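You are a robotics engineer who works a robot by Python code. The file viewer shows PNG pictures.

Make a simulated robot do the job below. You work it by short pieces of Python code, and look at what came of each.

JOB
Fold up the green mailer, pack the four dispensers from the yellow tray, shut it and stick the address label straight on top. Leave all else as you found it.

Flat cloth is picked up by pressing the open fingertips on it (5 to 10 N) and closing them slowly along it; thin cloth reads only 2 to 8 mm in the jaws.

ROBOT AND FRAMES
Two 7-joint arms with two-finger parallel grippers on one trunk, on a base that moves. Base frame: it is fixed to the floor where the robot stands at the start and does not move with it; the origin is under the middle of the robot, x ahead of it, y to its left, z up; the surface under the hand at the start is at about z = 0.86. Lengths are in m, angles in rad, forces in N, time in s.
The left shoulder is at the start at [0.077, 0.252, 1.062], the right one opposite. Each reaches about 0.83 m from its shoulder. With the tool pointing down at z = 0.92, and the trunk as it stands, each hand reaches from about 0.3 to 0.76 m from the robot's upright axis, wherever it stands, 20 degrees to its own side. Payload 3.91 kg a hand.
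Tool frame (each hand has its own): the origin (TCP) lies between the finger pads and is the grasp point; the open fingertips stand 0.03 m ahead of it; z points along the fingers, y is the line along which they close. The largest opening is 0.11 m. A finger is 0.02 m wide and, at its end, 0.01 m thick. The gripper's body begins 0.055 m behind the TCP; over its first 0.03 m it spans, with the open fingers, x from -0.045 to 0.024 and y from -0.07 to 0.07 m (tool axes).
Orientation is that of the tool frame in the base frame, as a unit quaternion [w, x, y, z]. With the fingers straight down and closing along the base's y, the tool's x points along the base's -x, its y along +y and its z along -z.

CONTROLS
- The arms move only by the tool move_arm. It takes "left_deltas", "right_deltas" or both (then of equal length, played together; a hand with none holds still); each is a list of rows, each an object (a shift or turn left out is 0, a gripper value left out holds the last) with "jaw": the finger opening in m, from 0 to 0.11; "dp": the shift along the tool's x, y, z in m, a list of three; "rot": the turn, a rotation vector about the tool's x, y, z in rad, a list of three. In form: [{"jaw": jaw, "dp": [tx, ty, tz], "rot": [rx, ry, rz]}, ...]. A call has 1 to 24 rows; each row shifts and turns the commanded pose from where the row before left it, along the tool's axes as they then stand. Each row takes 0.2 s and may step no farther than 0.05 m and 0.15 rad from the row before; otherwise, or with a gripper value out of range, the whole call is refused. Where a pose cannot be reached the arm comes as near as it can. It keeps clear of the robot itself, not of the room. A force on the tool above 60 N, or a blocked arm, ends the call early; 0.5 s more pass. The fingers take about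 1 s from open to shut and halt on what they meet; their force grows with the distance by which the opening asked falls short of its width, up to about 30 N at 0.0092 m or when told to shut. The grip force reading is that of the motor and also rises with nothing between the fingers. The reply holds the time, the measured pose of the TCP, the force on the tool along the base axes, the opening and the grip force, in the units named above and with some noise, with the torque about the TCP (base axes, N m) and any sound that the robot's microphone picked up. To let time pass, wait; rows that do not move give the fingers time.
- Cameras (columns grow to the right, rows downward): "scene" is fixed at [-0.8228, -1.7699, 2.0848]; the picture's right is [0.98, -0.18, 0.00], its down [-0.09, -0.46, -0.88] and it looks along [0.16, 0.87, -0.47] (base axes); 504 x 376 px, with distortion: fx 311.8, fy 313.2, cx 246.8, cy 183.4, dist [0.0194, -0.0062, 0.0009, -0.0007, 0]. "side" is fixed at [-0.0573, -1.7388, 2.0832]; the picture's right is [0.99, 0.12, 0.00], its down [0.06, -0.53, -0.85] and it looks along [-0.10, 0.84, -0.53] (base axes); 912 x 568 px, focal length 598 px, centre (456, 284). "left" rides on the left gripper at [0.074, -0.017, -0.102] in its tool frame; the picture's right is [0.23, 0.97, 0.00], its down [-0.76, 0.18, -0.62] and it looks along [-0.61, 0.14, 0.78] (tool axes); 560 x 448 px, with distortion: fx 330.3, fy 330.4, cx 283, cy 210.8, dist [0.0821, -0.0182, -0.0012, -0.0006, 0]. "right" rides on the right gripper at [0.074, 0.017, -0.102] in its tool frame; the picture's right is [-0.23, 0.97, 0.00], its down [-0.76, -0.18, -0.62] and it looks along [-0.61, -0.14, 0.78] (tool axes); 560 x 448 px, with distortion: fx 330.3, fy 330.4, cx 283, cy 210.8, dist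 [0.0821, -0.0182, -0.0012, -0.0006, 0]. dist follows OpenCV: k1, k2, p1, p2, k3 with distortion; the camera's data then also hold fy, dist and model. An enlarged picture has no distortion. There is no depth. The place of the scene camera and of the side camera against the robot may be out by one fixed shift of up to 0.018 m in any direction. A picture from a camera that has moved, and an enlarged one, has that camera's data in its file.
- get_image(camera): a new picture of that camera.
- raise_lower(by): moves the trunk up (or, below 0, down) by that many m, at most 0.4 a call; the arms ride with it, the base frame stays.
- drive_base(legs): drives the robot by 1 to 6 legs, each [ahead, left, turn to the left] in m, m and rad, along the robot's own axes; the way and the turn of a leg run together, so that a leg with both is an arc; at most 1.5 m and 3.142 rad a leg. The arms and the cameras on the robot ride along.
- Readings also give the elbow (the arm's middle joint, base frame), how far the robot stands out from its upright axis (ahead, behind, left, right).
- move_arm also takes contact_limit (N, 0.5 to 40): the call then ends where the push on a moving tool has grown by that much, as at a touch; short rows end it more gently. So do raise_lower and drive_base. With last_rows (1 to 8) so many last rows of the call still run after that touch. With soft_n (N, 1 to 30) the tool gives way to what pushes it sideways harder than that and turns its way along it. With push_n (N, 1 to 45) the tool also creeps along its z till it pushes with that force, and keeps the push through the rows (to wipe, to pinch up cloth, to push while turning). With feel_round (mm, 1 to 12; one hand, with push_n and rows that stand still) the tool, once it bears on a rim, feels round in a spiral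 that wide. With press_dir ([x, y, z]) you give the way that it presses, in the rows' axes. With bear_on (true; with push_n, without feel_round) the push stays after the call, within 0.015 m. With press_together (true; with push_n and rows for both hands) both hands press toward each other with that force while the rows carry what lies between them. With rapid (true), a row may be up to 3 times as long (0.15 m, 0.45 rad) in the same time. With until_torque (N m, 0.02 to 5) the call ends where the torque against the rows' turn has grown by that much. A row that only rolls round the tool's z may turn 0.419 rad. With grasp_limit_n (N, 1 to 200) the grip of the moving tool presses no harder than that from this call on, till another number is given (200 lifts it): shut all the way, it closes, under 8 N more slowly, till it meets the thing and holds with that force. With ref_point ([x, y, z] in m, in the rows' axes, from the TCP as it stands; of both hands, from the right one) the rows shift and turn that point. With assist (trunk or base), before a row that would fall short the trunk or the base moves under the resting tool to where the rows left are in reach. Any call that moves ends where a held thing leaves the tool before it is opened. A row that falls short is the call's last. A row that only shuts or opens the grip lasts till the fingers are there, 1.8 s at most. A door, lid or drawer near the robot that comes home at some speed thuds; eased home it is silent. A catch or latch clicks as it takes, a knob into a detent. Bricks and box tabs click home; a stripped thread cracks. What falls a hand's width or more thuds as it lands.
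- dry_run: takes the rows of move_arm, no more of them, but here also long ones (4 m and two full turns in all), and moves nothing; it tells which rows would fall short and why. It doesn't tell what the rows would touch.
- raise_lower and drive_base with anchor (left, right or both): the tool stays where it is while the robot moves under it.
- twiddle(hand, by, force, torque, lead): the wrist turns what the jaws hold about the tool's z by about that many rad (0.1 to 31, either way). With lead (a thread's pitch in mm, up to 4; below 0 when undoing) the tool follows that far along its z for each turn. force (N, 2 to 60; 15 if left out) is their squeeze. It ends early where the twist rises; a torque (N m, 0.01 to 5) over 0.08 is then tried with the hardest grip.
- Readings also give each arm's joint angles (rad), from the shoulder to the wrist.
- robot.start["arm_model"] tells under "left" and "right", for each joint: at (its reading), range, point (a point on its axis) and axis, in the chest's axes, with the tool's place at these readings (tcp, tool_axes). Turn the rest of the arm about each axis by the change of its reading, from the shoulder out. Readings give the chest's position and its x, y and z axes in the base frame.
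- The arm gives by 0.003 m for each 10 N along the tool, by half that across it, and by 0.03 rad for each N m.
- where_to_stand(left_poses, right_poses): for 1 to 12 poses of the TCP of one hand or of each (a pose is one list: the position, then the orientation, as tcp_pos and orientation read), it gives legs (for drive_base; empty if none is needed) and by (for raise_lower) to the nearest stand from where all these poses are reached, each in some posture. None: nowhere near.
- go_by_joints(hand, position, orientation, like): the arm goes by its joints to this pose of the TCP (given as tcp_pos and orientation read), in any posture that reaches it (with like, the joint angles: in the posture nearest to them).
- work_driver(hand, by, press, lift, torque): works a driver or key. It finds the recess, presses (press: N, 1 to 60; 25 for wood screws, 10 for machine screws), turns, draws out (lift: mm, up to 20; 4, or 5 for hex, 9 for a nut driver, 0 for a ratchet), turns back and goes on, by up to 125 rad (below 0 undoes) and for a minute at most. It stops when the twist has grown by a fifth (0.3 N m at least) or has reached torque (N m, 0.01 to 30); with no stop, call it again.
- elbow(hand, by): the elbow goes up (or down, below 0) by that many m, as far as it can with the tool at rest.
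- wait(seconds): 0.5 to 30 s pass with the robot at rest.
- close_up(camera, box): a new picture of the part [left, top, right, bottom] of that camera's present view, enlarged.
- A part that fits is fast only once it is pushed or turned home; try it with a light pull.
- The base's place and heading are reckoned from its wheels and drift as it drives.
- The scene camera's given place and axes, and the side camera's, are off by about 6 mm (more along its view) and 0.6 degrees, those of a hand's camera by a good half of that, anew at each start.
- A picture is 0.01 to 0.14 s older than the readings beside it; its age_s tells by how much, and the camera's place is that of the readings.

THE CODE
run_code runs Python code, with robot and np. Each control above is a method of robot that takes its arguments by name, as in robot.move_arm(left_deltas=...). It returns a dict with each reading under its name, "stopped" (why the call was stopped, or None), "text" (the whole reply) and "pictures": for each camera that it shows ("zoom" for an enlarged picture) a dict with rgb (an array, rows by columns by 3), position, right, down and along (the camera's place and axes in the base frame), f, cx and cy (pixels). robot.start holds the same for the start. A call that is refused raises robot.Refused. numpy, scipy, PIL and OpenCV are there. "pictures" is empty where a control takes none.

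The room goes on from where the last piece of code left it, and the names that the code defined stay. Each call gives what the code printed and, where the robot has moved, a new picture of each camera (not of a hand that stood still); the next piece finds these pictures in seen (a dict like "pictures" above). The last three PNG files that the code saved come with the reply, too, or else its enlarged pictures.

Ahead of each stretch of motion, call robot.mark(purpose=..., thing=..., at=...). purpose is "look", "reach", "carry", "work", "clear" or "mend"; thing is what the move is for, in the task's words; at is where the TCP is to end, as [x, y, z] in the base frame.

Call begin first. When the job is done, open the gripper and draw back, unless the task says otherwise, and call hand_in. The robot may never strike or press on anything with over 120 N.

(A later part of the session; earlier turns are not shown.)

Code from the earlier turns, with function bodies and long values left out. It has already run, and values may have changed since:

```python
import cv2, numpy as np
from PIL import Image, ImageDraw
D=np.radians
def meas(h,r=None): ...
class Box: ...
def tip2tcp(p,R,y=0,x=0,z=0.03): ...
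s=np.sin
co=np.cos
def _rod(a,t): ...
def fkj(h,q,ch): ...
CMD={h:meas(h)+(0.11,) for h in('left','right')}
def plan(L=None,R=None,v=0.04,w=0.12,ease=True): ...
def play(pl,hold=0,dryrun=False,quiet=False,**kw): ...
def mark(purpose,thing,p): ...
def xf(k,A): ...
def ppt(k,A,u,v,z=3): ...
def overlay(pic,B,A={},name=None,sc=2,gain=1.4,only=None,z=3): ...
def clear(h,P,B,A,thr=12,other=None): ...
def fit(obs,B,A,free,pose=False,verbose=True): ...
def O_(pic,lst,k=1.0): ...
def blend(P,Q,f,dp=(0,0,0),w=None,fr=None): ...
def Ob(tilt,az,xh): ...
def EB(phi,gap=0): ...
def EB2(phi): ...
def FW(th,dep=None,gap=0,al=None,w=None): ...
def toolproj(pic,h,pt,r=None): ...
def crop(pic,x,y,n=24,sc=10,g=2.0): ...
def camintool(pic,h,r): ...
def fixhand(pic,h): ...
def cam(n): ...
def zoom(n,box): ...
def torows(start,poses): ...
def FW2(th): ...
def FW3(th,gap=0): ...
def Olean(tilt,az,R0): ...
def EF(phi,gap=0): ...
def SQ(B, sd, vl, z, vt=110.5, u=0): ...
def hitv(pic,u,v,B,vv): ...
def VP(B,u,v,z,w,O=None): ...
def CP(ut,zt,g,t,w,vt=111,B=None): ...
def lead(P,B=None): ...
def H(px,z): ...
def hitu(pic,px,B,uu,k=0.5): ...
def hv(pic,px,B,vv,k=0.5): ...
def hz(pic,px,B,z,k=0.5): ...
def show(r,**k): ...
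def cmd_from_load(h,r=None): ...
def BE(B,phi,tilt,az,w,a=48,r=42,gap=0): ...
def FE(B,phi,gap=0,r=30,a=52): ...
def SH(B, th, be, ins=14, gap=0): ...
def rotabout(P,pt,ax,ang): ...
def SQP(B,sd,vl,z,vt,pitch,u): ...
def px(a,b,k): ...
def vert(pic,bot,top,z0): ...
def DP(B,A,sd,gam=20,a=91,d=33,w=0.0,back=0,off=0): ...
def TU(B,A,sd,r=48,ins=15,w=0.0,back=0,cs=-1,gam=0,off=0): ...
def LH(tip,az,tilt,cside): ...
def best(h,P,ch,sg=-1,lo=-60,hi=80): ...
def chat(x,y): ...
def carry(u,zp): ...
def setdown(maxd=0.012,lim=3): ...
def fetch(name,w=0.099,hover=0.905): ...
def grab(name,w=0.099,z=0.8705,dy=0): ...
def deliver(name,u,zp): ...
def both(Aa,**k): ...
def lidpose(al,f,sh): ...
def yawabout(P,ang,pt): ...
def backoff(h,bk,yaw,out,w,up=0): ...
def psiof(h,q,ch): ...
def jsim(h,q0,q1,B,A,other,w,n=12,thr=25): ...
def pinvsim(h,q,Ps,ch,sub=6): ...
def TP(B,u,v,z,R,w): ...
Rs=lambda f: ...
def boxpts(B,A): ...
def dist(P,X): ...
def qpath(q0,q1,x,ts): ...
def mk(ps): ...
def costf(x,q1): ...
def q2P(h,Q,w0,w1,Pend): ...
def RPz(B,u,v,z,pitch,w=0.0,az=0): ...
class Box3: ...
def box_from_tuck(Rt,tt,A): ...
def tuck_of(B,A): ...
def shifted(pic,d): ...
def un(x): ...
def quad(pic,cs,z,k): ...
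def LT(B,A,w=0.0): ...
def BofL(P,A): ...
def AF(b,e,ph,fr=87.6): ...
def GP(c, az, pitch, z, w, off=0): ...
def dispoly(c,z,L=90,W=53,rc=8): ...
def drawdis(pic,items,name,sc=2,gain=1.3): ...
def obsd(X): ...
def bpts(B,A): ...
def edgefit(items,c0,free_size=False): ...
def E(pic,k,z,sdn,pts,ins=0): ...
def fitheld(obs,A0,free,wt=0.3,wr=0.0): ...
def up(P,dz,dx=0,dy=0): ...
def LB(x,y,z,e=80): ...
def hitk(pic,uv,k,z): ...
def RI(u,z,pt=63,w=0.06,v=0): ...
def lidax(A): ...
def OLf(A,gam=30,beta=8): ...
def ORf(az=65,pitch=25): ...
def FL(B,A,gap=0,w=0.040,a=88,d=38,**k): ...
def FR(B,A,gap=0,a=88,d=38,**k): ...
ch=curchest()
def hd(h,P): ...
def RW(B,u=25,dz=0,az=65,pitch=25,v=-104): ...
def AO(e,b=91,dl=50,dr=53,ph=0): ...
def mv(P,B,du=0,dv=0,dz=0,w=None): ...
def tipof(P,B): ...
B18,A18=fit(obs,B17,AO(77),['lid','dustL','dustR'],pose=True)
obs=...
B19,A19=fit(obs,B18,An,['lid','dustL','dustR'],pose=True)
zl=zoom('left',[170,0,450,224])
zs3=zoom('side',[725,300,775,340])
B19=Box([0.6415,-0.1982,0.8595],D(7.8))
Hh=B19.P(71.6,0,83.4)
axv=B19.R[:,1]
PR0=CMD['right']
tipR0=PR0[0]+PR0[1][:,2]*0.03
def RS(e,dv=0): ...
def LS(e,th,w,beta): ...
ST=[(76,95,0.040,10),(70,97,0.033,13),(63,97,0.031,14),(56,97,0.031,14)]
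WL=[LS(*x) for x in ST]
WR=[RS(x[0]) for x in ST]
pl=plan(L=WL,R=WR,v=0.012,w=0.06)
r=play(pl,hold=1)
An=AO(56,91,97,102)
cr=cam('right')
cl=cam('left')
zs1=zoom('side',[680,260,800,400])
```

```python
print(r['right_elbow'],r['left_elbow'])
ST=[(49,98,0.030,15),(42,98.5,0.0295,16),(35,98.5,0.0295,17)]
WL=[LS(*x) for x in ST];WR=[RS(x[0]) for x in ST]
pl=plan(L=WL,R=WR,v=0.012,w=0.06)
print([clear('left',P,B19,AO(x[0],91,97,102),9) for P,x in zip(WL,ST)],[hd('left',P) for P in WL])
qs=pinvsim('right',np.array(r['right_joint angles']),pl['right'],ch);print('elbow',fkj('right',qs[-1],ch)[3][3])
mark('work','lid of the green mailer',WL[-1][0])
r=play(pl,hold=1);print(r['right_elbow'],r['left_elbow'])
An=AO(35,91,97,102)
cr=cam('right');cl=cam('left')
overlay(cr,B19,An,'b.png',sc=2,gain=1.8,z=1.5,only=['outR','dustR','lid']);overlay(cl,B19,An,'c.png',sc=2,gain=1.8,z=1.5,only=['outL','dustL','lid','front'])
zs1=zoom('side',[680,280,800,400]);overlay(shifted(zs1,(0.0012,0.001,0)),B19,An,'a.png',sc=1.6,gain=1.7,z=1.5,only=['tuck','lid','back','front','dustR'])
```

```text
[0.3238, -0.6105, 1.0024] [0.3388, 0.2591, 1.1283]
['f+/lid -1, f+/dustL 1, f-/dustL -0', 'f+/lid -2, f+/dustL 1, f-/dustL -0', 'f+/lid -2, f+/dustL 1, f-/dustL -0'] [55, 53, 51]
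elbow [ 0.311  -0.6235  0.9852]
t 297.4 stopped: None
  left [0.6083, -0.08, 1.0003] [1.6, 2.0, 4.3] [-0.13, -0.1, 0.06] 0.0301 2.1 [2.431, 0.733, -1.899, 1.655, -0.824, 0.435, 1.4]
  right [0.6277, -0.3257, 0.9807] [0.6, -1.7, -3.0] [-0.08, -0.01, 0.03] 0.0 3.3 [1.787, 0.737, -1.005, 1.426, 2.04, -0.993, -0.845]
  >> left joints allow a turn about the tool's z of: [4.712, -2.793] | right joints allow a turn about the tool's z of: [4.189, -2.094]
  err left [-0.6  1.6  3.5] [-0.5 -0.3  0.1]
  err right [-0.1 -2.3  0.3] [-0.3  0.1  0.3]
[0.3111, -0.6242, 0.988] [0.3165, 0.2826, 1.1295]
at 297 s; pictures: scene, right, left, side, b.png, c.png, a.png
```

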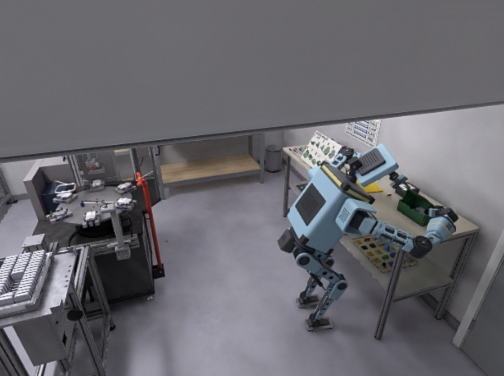

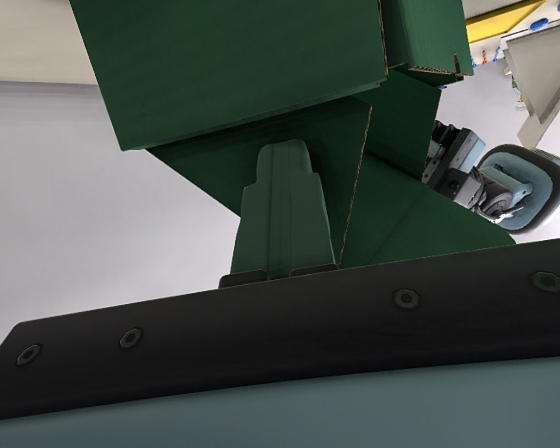

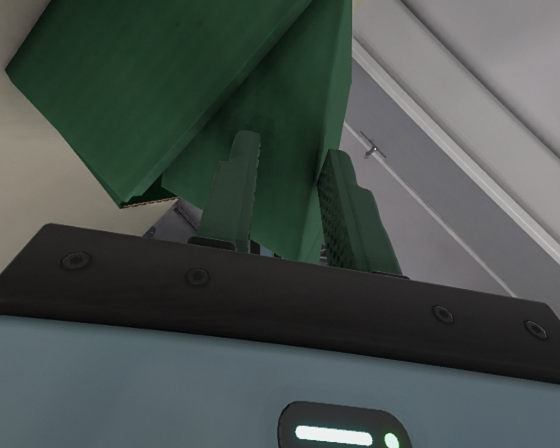

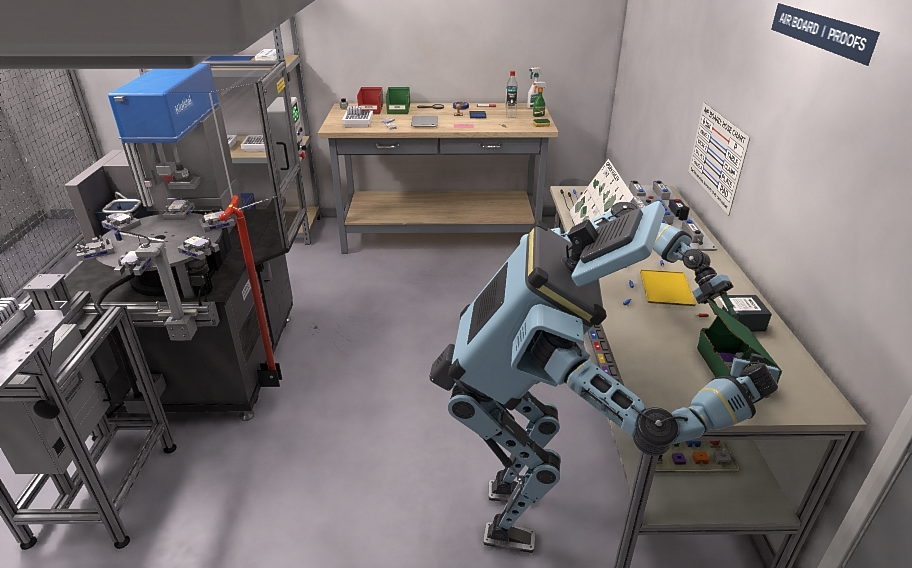

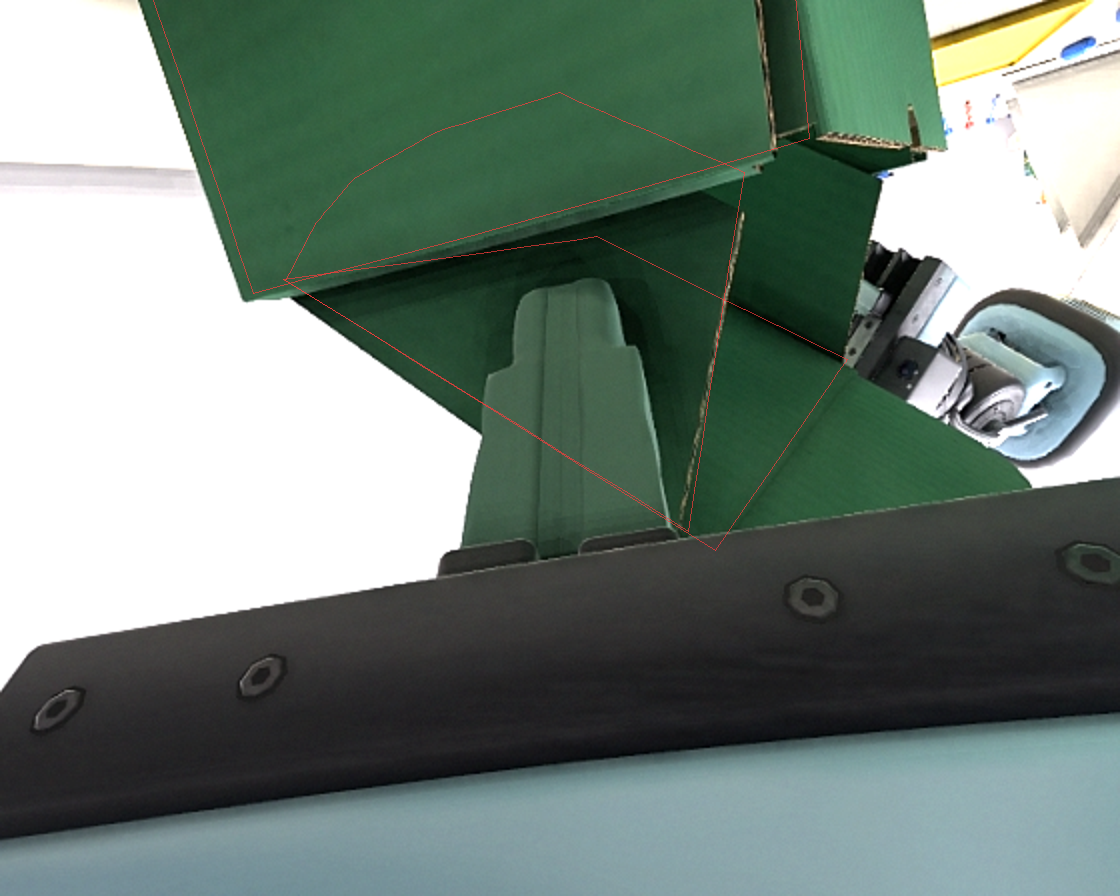

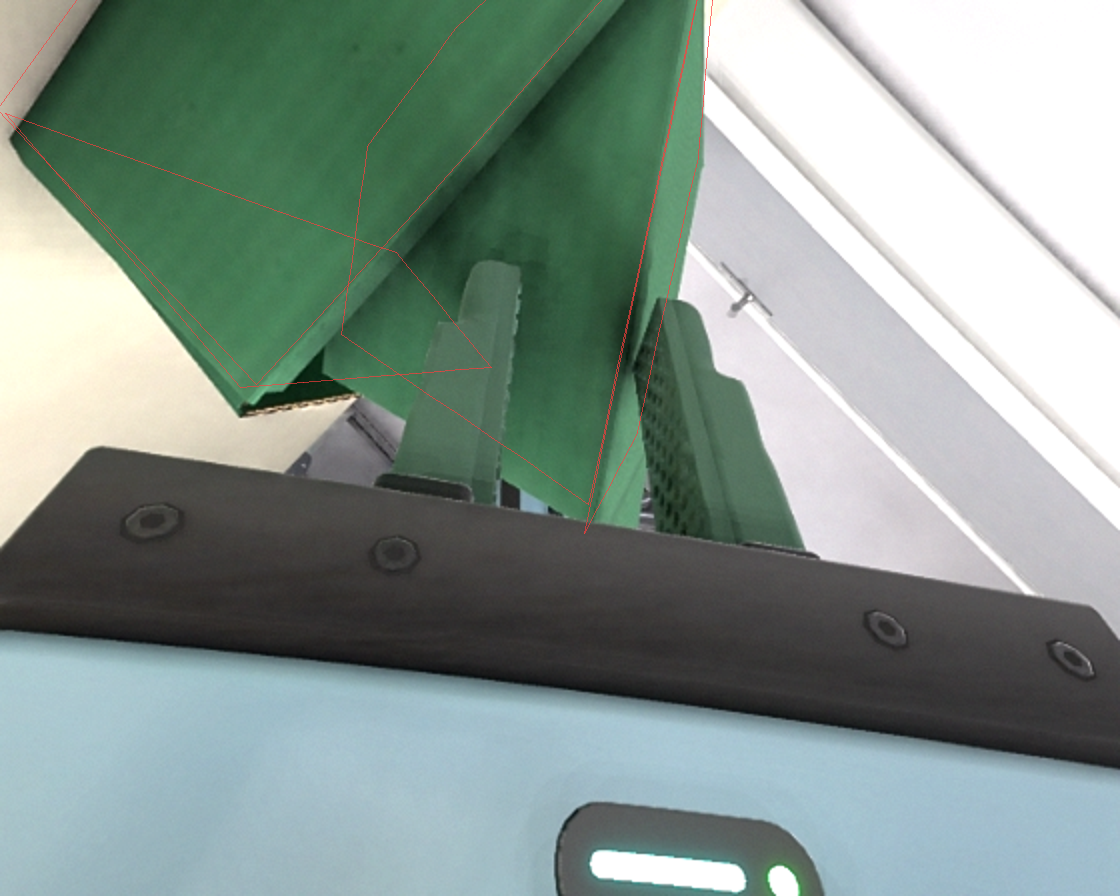

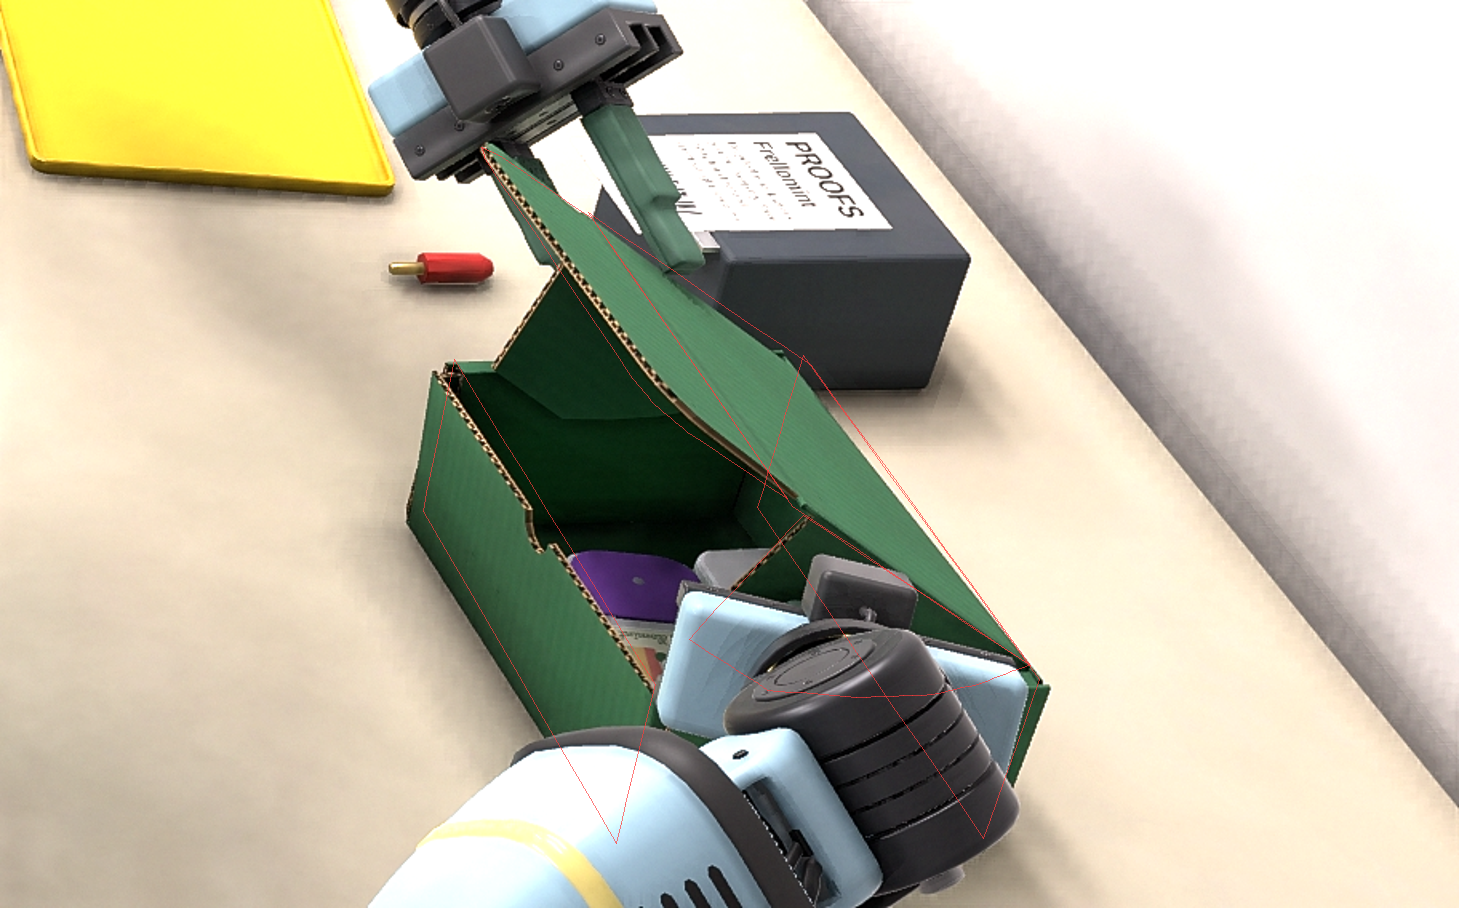

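```python
obs=O_(cr,[('base',(73,-108.5,86),(245,300)),('base',(-73,-108.5,86),(776,150)),('front',(-154.5,-105,0),(815,133)),('front',(-154.5,105,0),(945,150)),('lid',(156,-97.5,0),(292,298)),('dustR',(261,-170,0),(742,215)),('dustL',(261,170,3),(880,180)),('lid',(294,97.5,3),(846,360))],1/2)+O_(cl,[('base',(-73,108.5,0),(12,137)),('base',(-73,108.5,86),(250,405)),('front',(-154.5,105,0),(240,414)),('dustL',(261,170,0),(325,372)),('lid',(155,-97.5,0),(703,165))],1/2)+O_(shifted(zs1,(0.0012,0.001,0)),[('front',(-154.5,105,1.5),(437,373)),('base',(-73,108.5,0),(408,525)),('base',(73,-108.5,86),(1049,686)),('lid',(294,-97.5,1.5),(803,503)),('lid',(294,97.5,1.5),(585,213)),('tuck',(369,74,1.5),(484,148))],1/1.6)
B20,A20=fit(obs,B19,An,['back','lid','front','dustL','dustR','tuck'],pose=True);print('e',180-A20['back']-A20['lid'])
for h in('left','right'):
    p,R=meas(h);P=(p,R,CMD[h][2]);Rk,tk=xf('lid',A20)
    print(h,clear(h,P,B20,A20,14),'tip in lid coords',(Rk.T@(tipof(P,B20)-tk)).round(1))
overlay(cr,B20,A20,'b.png',sc=2,gain=1.8,z=0,only=['outR','dustR','lid','front']);overlay(cl,B20,A20,'c.png',sc=2,gain=1.8,z=0,only=['outL','dustL','lid','front'])
```

```text
{'back': 91.7, 'lid': 51.2, 'earBL': 90.0, 'dustR': 113.3, 'earBR': 90.0, 'front': 87.8, 'earFR': 90.0, 'earFL': 90.0, 'outR': 90.0, 'stripR': 88.0, 'inR': 92.0, 'outL': 90.0, 'stripL': 88.0, 'inL': 91.0, 'dustL': 91.1, 'tuck': 0.7} [ 0.6393 -0.202   0.8595] 10.32 res mm [[-0.6, -1.5], [1.3, -1.6], [0.8, -4.3], [0.2, -2.5], [-2.9, -3.8], [1.5, -0.4], [2.4, -0.7], [7.1, 3.5], [-4.8, 0.0], [0.2, -0.3], [0.1, -2.3], [0.5, -0.8], [-0.5, -4.6], [4.4, -1.5], [0.1, -2.7], [3.0, -2.8], [3.4, 1.1], [-0.2, -0.6], [2.5, 4.5]]
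e 37.17243068754276
left f+/lid 2, f+/dustL 3, f-/dustL 2 tip in lid coords [238.5 100.3  11.2]
right f+/dustR 3, f-/dustR 4, f+/outR 14, f-/outR 12, f+/stripR 12, f-/stripR 12, f+/inR 12, f-/inR 12 tip in lid coords [243.3 -95.4  37.2]
at 297 s; pictures: b.png, c.png
```

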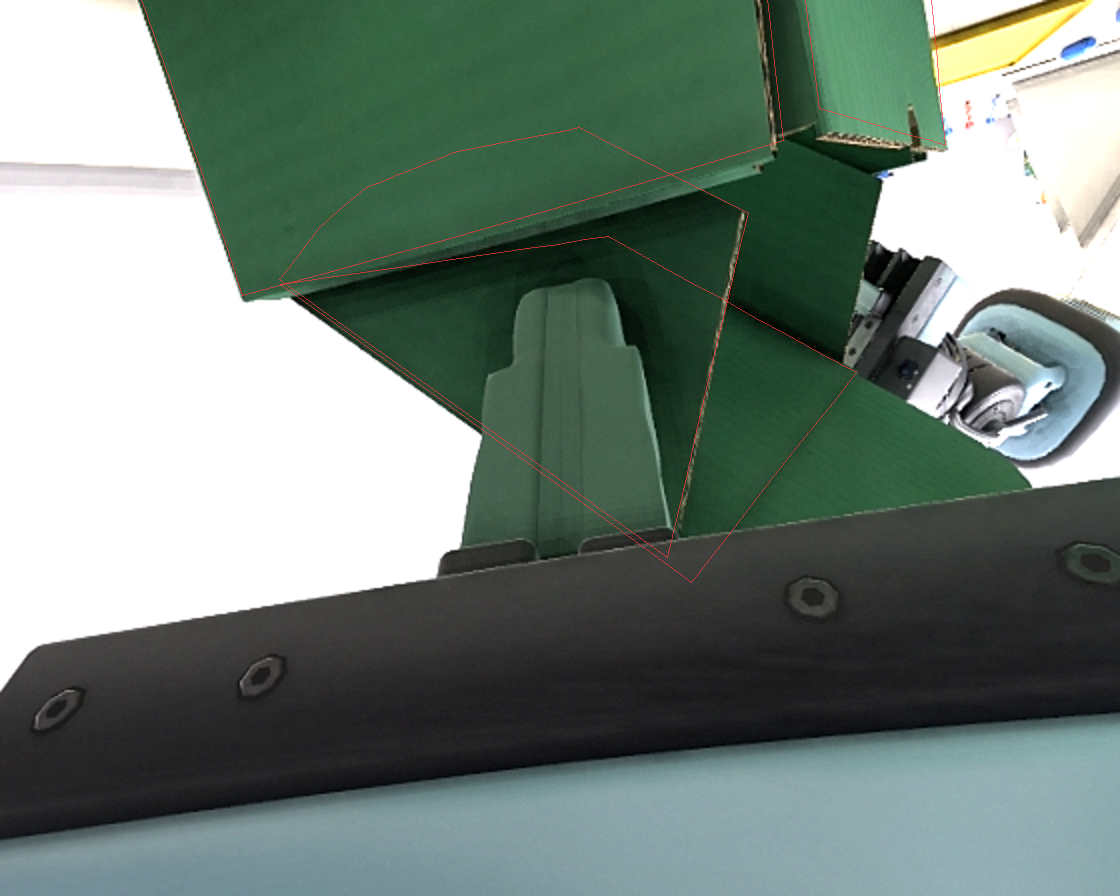

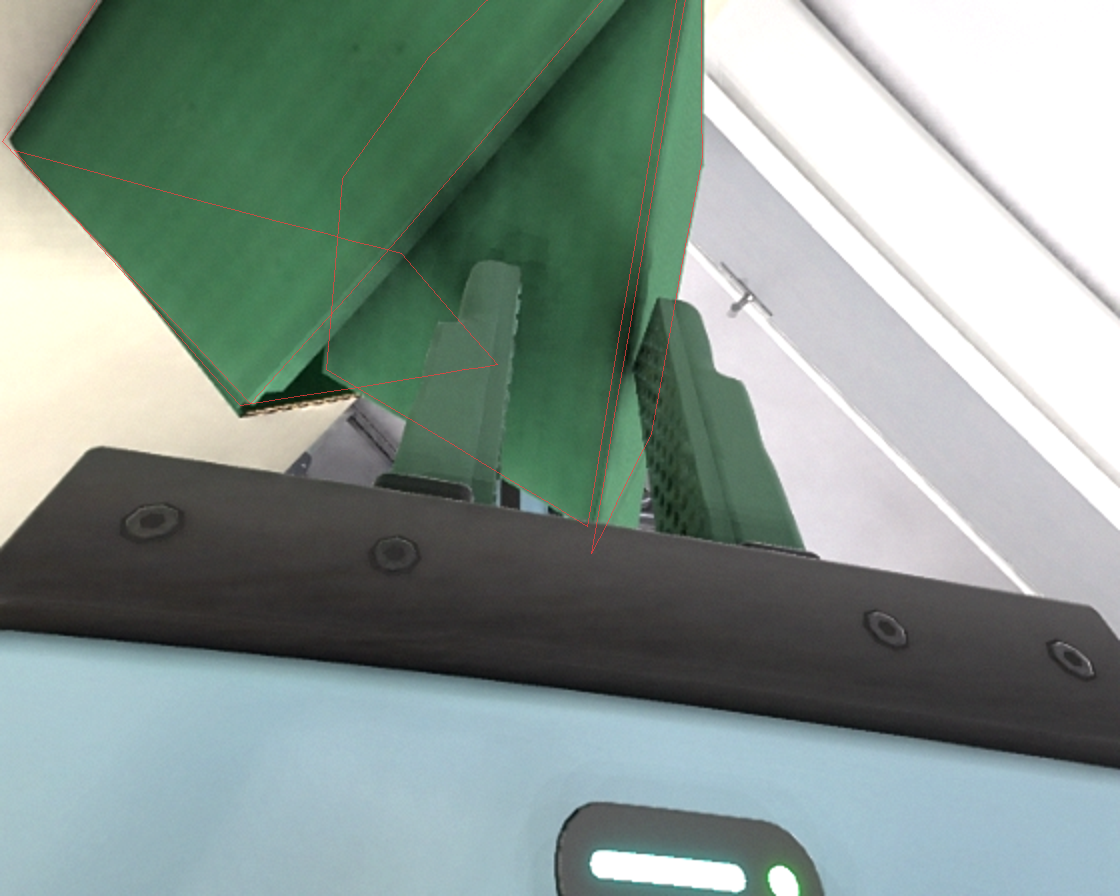

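```python
def RLd(B,A,a=80,v=-62,h=0,i=30,kap=45):
    R,t=xf('lid',A);ea,ev,no=R[:,0],R[:,1],-R[:,2]
    g=co(D(kap))*ev-s(D(kap))*ea;z=co(D(i))*g-s(D(i))*no;x=-s(D(i))*g-co(D(i))*no;O=np.stack([x,np.cross(z,x),z],1)
    C=R@np.array([155+a,v,-h])+t-10*x
    return (tip2tcp(B.P(*C),B.R@O),B.R@O,0.0)
A20=dict(A20,dustR=89,dustL=89,tuck=0)
P0=CMD['right'];PT=RLd(B20,A20)
def atlid(a,v,zl,R): return (tip2tcp(B20.P(*ppt('lid',A20,155+a,v,zl)),R),R,0.0)
Rf=lambda f:blend(P0,PT,f)[1]
WR=[atlid(88,-114,35,Rf(0.08)),atlid(86,-124,6,Rf(0.45)),atlid(83,-112,-22,Rf(0.8)),atlid(81,-85,-24,Rf(1)),RLd(B20,A20,h=7,v=-64)]
pl=plan(R=WR,v=0.018,w=0.1);pl['right']+=[RLd(B20,A20,h=3),RLd(B20,A20,h=0.0)]
qs=pinvsim('right',np.array(r['right_joint angles']),pl['right'],ch)
for P,q in zip(pl['right'],qs): print(tipof(P,B20).round(),clear('right',P,B20,A20,12,CMD['left']),q.round(1),fkj('right',q,ch)[3][3].round(2))
print(play(pl,dryrun=True))
```

```text
[ -21. -104.  109.] f+/dustR -1, f-/dustR 1 [ 1.8  0.7 -1.   1.4  2.  -1.  -0.8] [ 0.31 -0.63  0.99]
[ -18. -115.  111.] f+/dustR 7 [ 1.8  0.7 -1.   1.4  2.  -1.1 -0.8] [ 0.31 -0.63  1.  ]
[ -12. -119.  118.] f+/dustR 11 [ 1.9  0.7 -1.1  1.3  2.  -1.1 -0.7] [ 0.32 -0.62  1.01]
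[  -5. -123.  127.]  [ 2.   0.7 -1.1  1.2  2.  -1.2 -0.6] [ 0.33 -0.61  1.03]
[   2. -124.  135.]  [ 2.   0.6 -1.1  1.1  2.  -1.3 -0.5] [ 0.34 -0.6   1.05]
[  11. -122.  145.]  [ 2.1  0.6 -1.2  1.   2.  -1.3 -0.5] [ 0.35 -0.58  1.06]
[  18. -115.  151.]  [ 2.1  0.5 -1.2  0.9  2.  -1.4 -0.4] [ 0.36 -0.55  1.08]
[  19. -103.  153.]  [ 2.2  0.4 -1.2  0.8  2.  -1.5 -0.3] [ 0.37 -0.53  1.09]
[ 21. -85. 153.]  [ 2.2  0.4 -1.3  0.8  2.  -1.5 -0.3] [ 0.38 -0.51  1.1 ]
[ 21. -69. 148.] f+/lid 11, f-/lid 11 [ 2.2  0.3 -1.3  0.8  2.  -1.5 -0.2] [ 0.38 -0.51  1.09]
[ 20. -60. 143.] f+/lid 7, f-/lid 7 [ 2.2  0.4 -1.3  0.9  2.  -1.4 -0.2] [ 0.38 -0.51  1.09]
[ 18. -58. 140.] f+/lid 3, f-/lid 3 [ 2.2  0.4 -1.3  0.9  2.  -1.4 -0.2] [ 0.38 -0.51  1.09]
[ 16. -58. 138.] f+/lid 0, f-/lid 0 [ 2.2  0.4 -1.3  0.9  2.  -1.4 -0.2] [ 0.38 -0.52  1.09]
every row is in reach
at 297 s; pictures: scene, side
```

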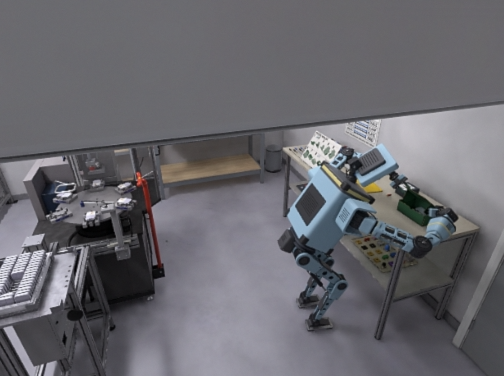

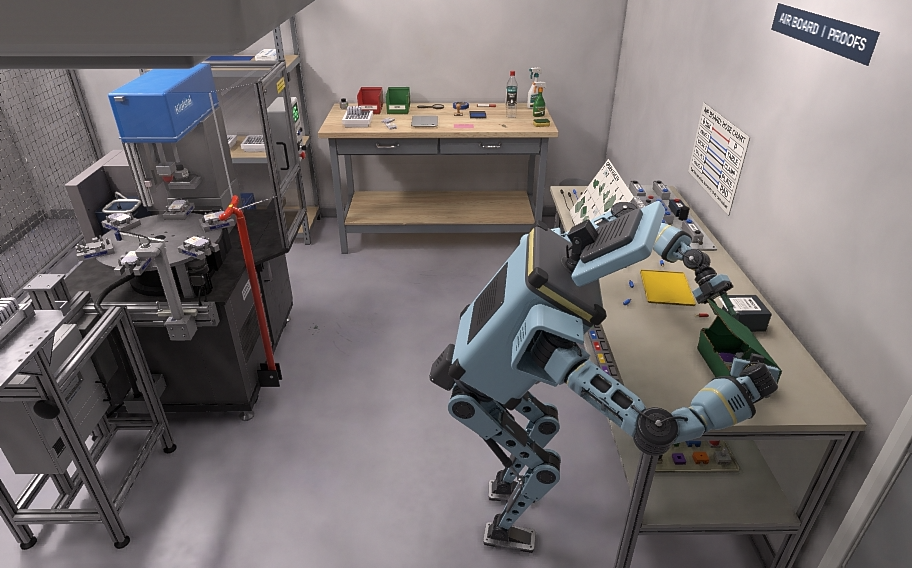

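```python
mark('reach','lid of the green mailer',pl['right'][-1][0])
rest=pl['right'][6:]
r=play({'right':pl['right'][:6]})
cr=cam('right');cl=cam('left')
overlay(cr,B20,A20,'b.png',sc=2,gain=1.8,z=0,only=['outR','dustR','lid','front','tuck']);overlay(cl,B20,A20,'c.png',sc=2,gain=1.8,z=0,only=['outL','dustL','lid','front'])
zs1=zoom('side',[680,280,800,400]);overlay(shifted(zs1,(0.0012,0.001,0)),B20,A20,'a.png',sc=1.6,gain=1.7,z=1.5,only=['tuck','lid','back','front','outR'])
```

```text
t 299.1 stopped: None
  left [0.6083, -0.0811, 0.9987] [0.0, 1.1, 2.9] [-0.1, -0.07, 0.04] 0.0296 1.2 [2.431, 0.731, -1.901, 1.653, -0.824, 0.438, 1.4]
  right [0.6658, -0.3416, 1.0227] [-0.5, -0.3, -0.4] [-0.01, -0.01, 0.0] 0.0 3.5 [2.082, 0.565, -1.134, 1.054, 1.967, -1.34, -0.447]
  >> right joints allow a turn about the tool's z of: [3.665, -2.443]
  err right [-1.  -0.  -1.2] [ 0.1  0.1 -0. ]
at 299 s; pictures: scene, right, side, b.png, c.png, a.png
```

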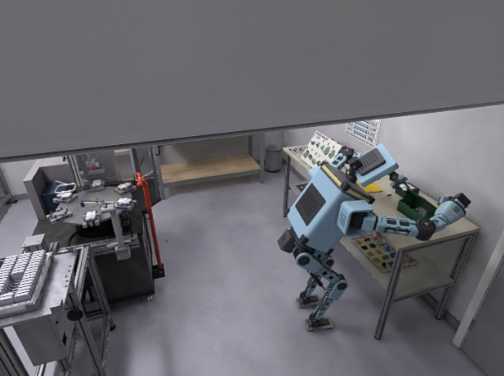

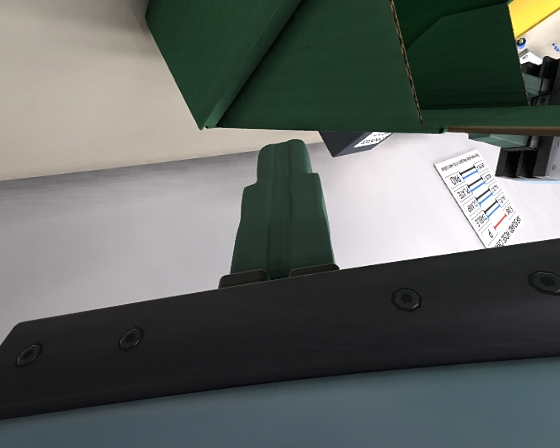

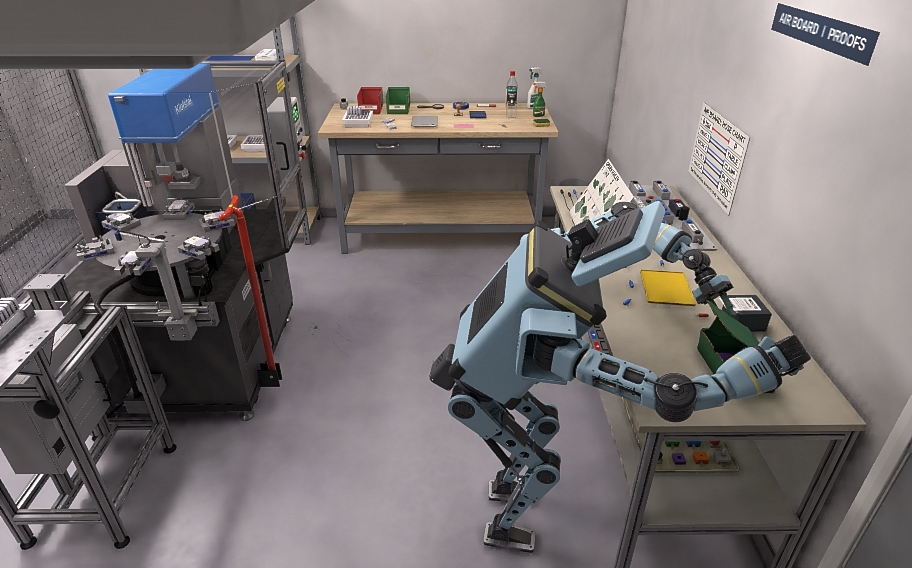

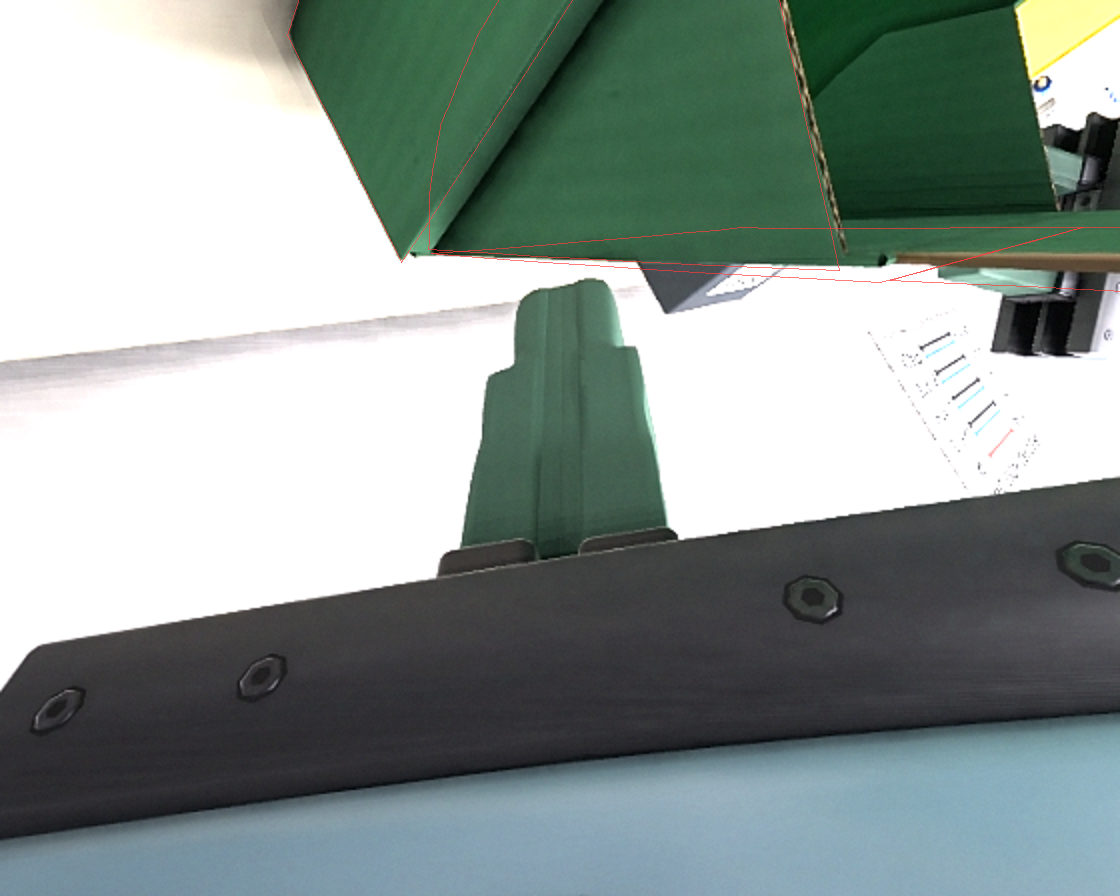

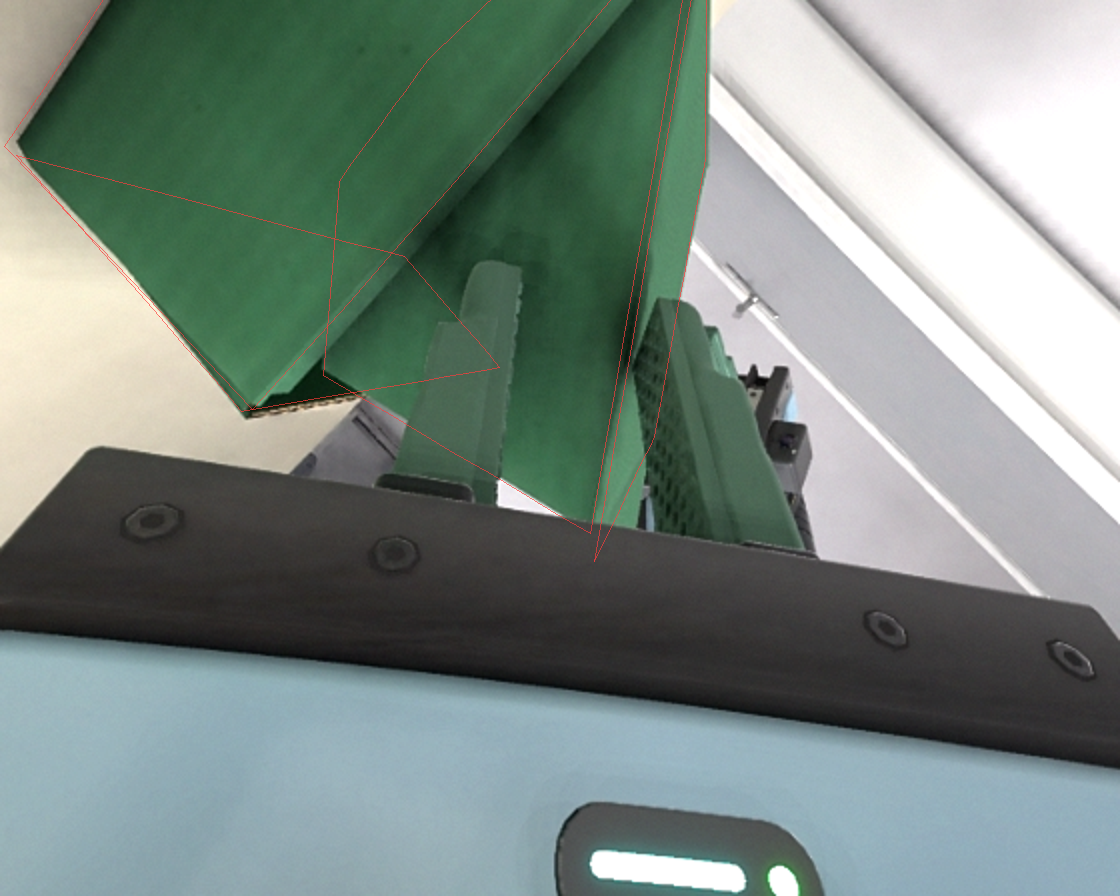

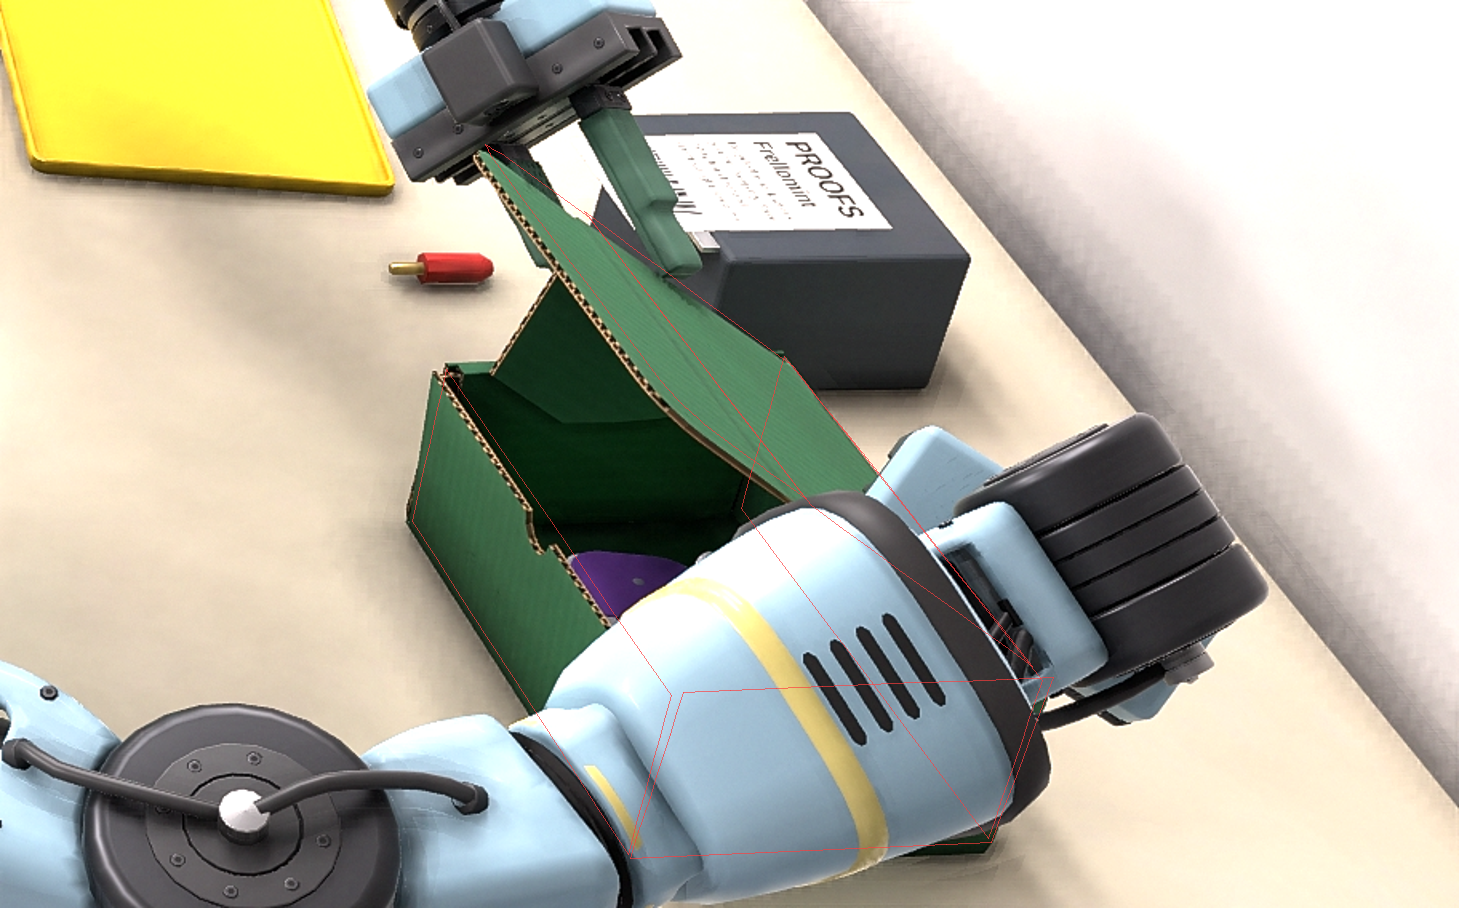

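```python
def AT(e,ph,b=91.7): return dict(A20,back=b,lid=180-b-e,tuck=ph)
A35=AT(35.6,0)
restR=rest[:3]+[RLd(B20,A35,h=12,v=-69),RLd(B20,A35,h=6,v=-63),RLd(B20,A35,h=2),RLd(B20,A35,h=-0.3),RLd(B20,A35,h=-0.3)]
PIN=dict(r=56,ins=12,cs=-1,gam=-15)
Pp=TU(B20,A35,'L',back=24,w=0.026,**PIN);P0=CMD['left'];no=-B20.R@xf('lid',A35)[0][:,2]
Pa=(P0[0]+no*0.006+B20.R[:,1]*0.012,P0[1],0.032)
WL=[Pa,mv(blend(Pa,Pp,0.35,w=0.03),B20,0,14,4),mv(blend(Pa,Pp,0.8,w=0.026),B20,0,10,2),Pp]
pl=plan(L=WL,v=0.026,w=0.12)
ql=pinvsim('left',np.array(r['left_joint angles']),pl['left'],ch)
for P,q in zip(pl['left'],ql): print(tipof(P,B20).round(),clear('left',P,B20,A35,10,restR[-1]),hd('left',P),q.round(2))
WF=[TU(B20,AT(35.6,ph),'L',w=0.003,**PIN) for ph in(0,20,40,60,80,102)]+[TU(B20,AT(29,102),'L',w=0.003,**PIN)]
q2=pinvsim('left',ql[-1],WF,ch)
for P,q,(e,ph) in zip(WF,q2,[(35.6,p_) for p_ in(0,20,40,60,80,102)]+[(29,102)]): print(e,ph,ppt('tuck',AT(e,ph),369,0,0).round(),clear('left',P,B20,AT(e,ph),8,restR[-1]),hd('left',P),q.round(2),'|',clear('right',RLd(B20,AT(e,ph)),B20,AT(e,ph),15))
print(play({'left':pl['left']+WF},dryrun=True))
```

```text
[  2. 110. 127.] f+/lid 8, f+/dustL 8 52 [ 2.42  0.75 -1.88  1.64 -0.81  0.47  1.37]
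[ -4. 116. 136.]  54 [ 2.37  0.79 -1.81  1.64 -0.75  0.51  1.29]
[-19. 119. 147.]  52 [ 2.24  0.84 -1.65  1.64 -0.63  0.57  1.13]
[-32. 120. 157.]  52 [ 2.13  0.86 -1.53  1.64 -0.52  0.62  1.01]
[-43. 119. 166.]  54 [ 2.04  0.86 -1.44  1.64 -0.43  0.67  0.91]
[-55. 117. 174.]  56 [ 1.96  0.85 -1.35  1.63 -0.34  0.71  0.82]
[-66. 114. 182.]  54 [ 1.88  0.82 -1.28  1.62 -0.26  0.76  0.75]
[-77. 108. 190.]  54 [ 1.82  0.79 -1.22  1.6  -0.19  0.81  0.68]
[-83. 104. 193.]  54 [ 1.79  0.77 -1.19  1.59 -0.16  0.83  0.65]
35.6 0 [-103.    0.  209.] f+/tuck -0, f-/tuck -0 60 [ 1.8   0.72 -1.21  1.6  -0.17  0.78  0.66] | f+/lid 0, f-/lid 0
35.6 20 [-114.    0.  186.] f+/tuck -0, f-/tuck -0 51 [ 1.79  0.72 -1.18  1.6  -0.31  0.83  0.42] | f+/lid 0, f-/lid 0
35.6 40 [-117.    0.  160.] f+/tuck -0, f-/tuck -0 58 [ 1.77  0.71 -1.16  1.6  -0.45  0.86  0.17] | f+/lid 0, f-/lid 0
35.6 60 [-111.    0.  135.] f+/tuck -0, f-/tuck -0 79 [ 1.76  0.71 -1.14  1.6  -0.59  0.87 -0.07] | f+/lid 0, f-/lid 0
35.6 80 [-97.   0. 113.] f+/tuck -0, f-/tuck -0 73 [ 1.75  0.7  -1.12  1.6  -0.72  0.86 -0.32] | f+/lid 0, f-/lid 0
35.6 102 [-74.   0.  96.] f+/tuck -0, f-/tuck -0, f-/dustL -2 67 [ 1.73  0.7  -1.09  1.6  -0.86  0.83 -0.6 ] | f+/lid 0, f-/lid 0
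29 102 [-74.   0.  80.] f+/front 5, f-/front 7, f+/tuck -0, f-/tuck -0, f-/dustL -2, f-/earFL 6, f+/outL 6, f-/outL 1, f+/stripL 5, f-/stripL 1, f+/inL 5, f-/inL 1 66 [ 1.69  0.71 -1.09  1.64 -0.91  0.79 -0.69] | f+/lid 0, f-/lid 0
every row is in reach
at 299 s; pictures: scene, side
```

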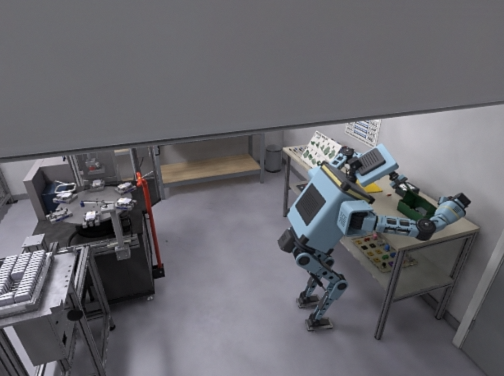

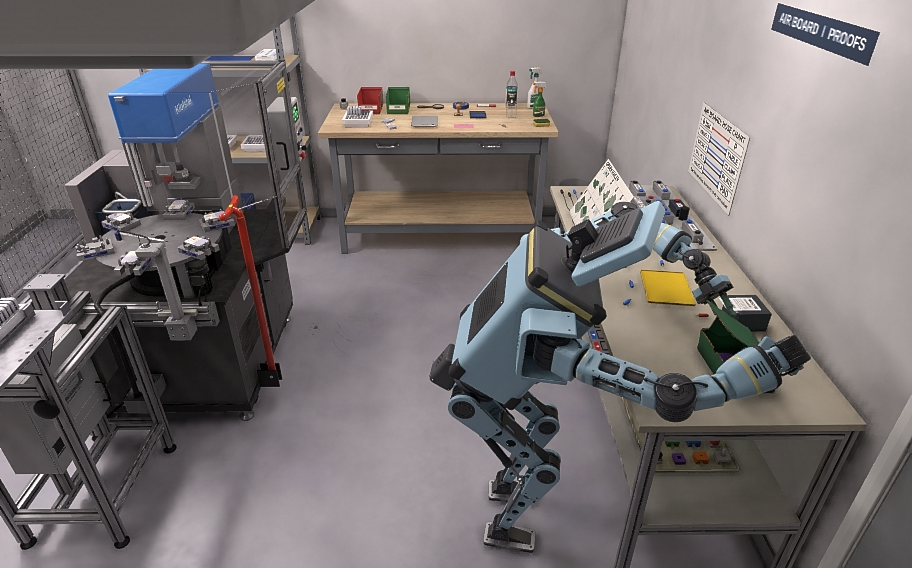

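```python
mark('reach','lid of the green mailer',restR[-1][0])
r=play({'right':restR})
assert r['stopped'] is None
mark('reach','tuck flap of the green mailer',Pp[0])
r=play(pl,hold=2)
cr=cam('right');zl=zoom('left',[170,0,450,224])
overlay(cr,B20,A35,'b.png',sc=2,gain=1.8,z=0,only=['outR','dustR','lid','front','tuck']);overlay(zl,B20,A35,'c.png',sc=2,gain=1.8,z=1.5,only=['dustL','lid','tuck'])
zs1=zoom('side',[680,280,800,400]);overlay(shifted(zs1,(0.0012,0.001,0)),B20,A35,'a.png',sc=1.6,gain=1.7,z=1.5,only=['tuck','lid','back','front','outR'])
```

```text
t 300.7 stopped: None
  left [0.6072, -0.0811, 0.9969] [-0.3, -0.4, 1.3] [-0.06, -0.02, -0.01] 0.0296 0.5 [2.431, 0.73, -1.902, 1.653, -0.824, 0.442, 1.4]
  right [0.6621, -0.2774, 1.0182] [1.5, 0.3, 2.0] [0.03, -0.03, -0.02] 0.0 3.3 [2.168, 0.403, -1.251, 0.969, 1.934, -1.396, -0.161]
  >> right joints allow a turn about the tool's z of: [3.316, -2.793]
  err right [ 1.2 -1.2 -0.2] [ 0.  -0.   0.1]
t 303.0 stopped: None
  left [0.539, -0.0832, 1.0487] [-0.4, -0.6, 0.7] [-0.03, 0.07, -0.04] 0.0265 0.1 [1.785, 0.773, -1.182, 1.607, -0.171, 0.822, 0.665]
  right [0.662, -0.2773, 1.0177] [0.8, 0.7, 1.2] [0.02, 0.02, -0.02] 0.0 3.8 [2.168, 0.403, -1.251, 0.969, 1.934, -1.396, -0.161]
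  >> left joints allow a turn about the tool's z of: [4.363, -3.142]
  err left [-1.1  1.5  0.4] [0.  0.2 0.1]
at 303 s; pictures: scene, right, left, side, b.png, c.png, a.png
```

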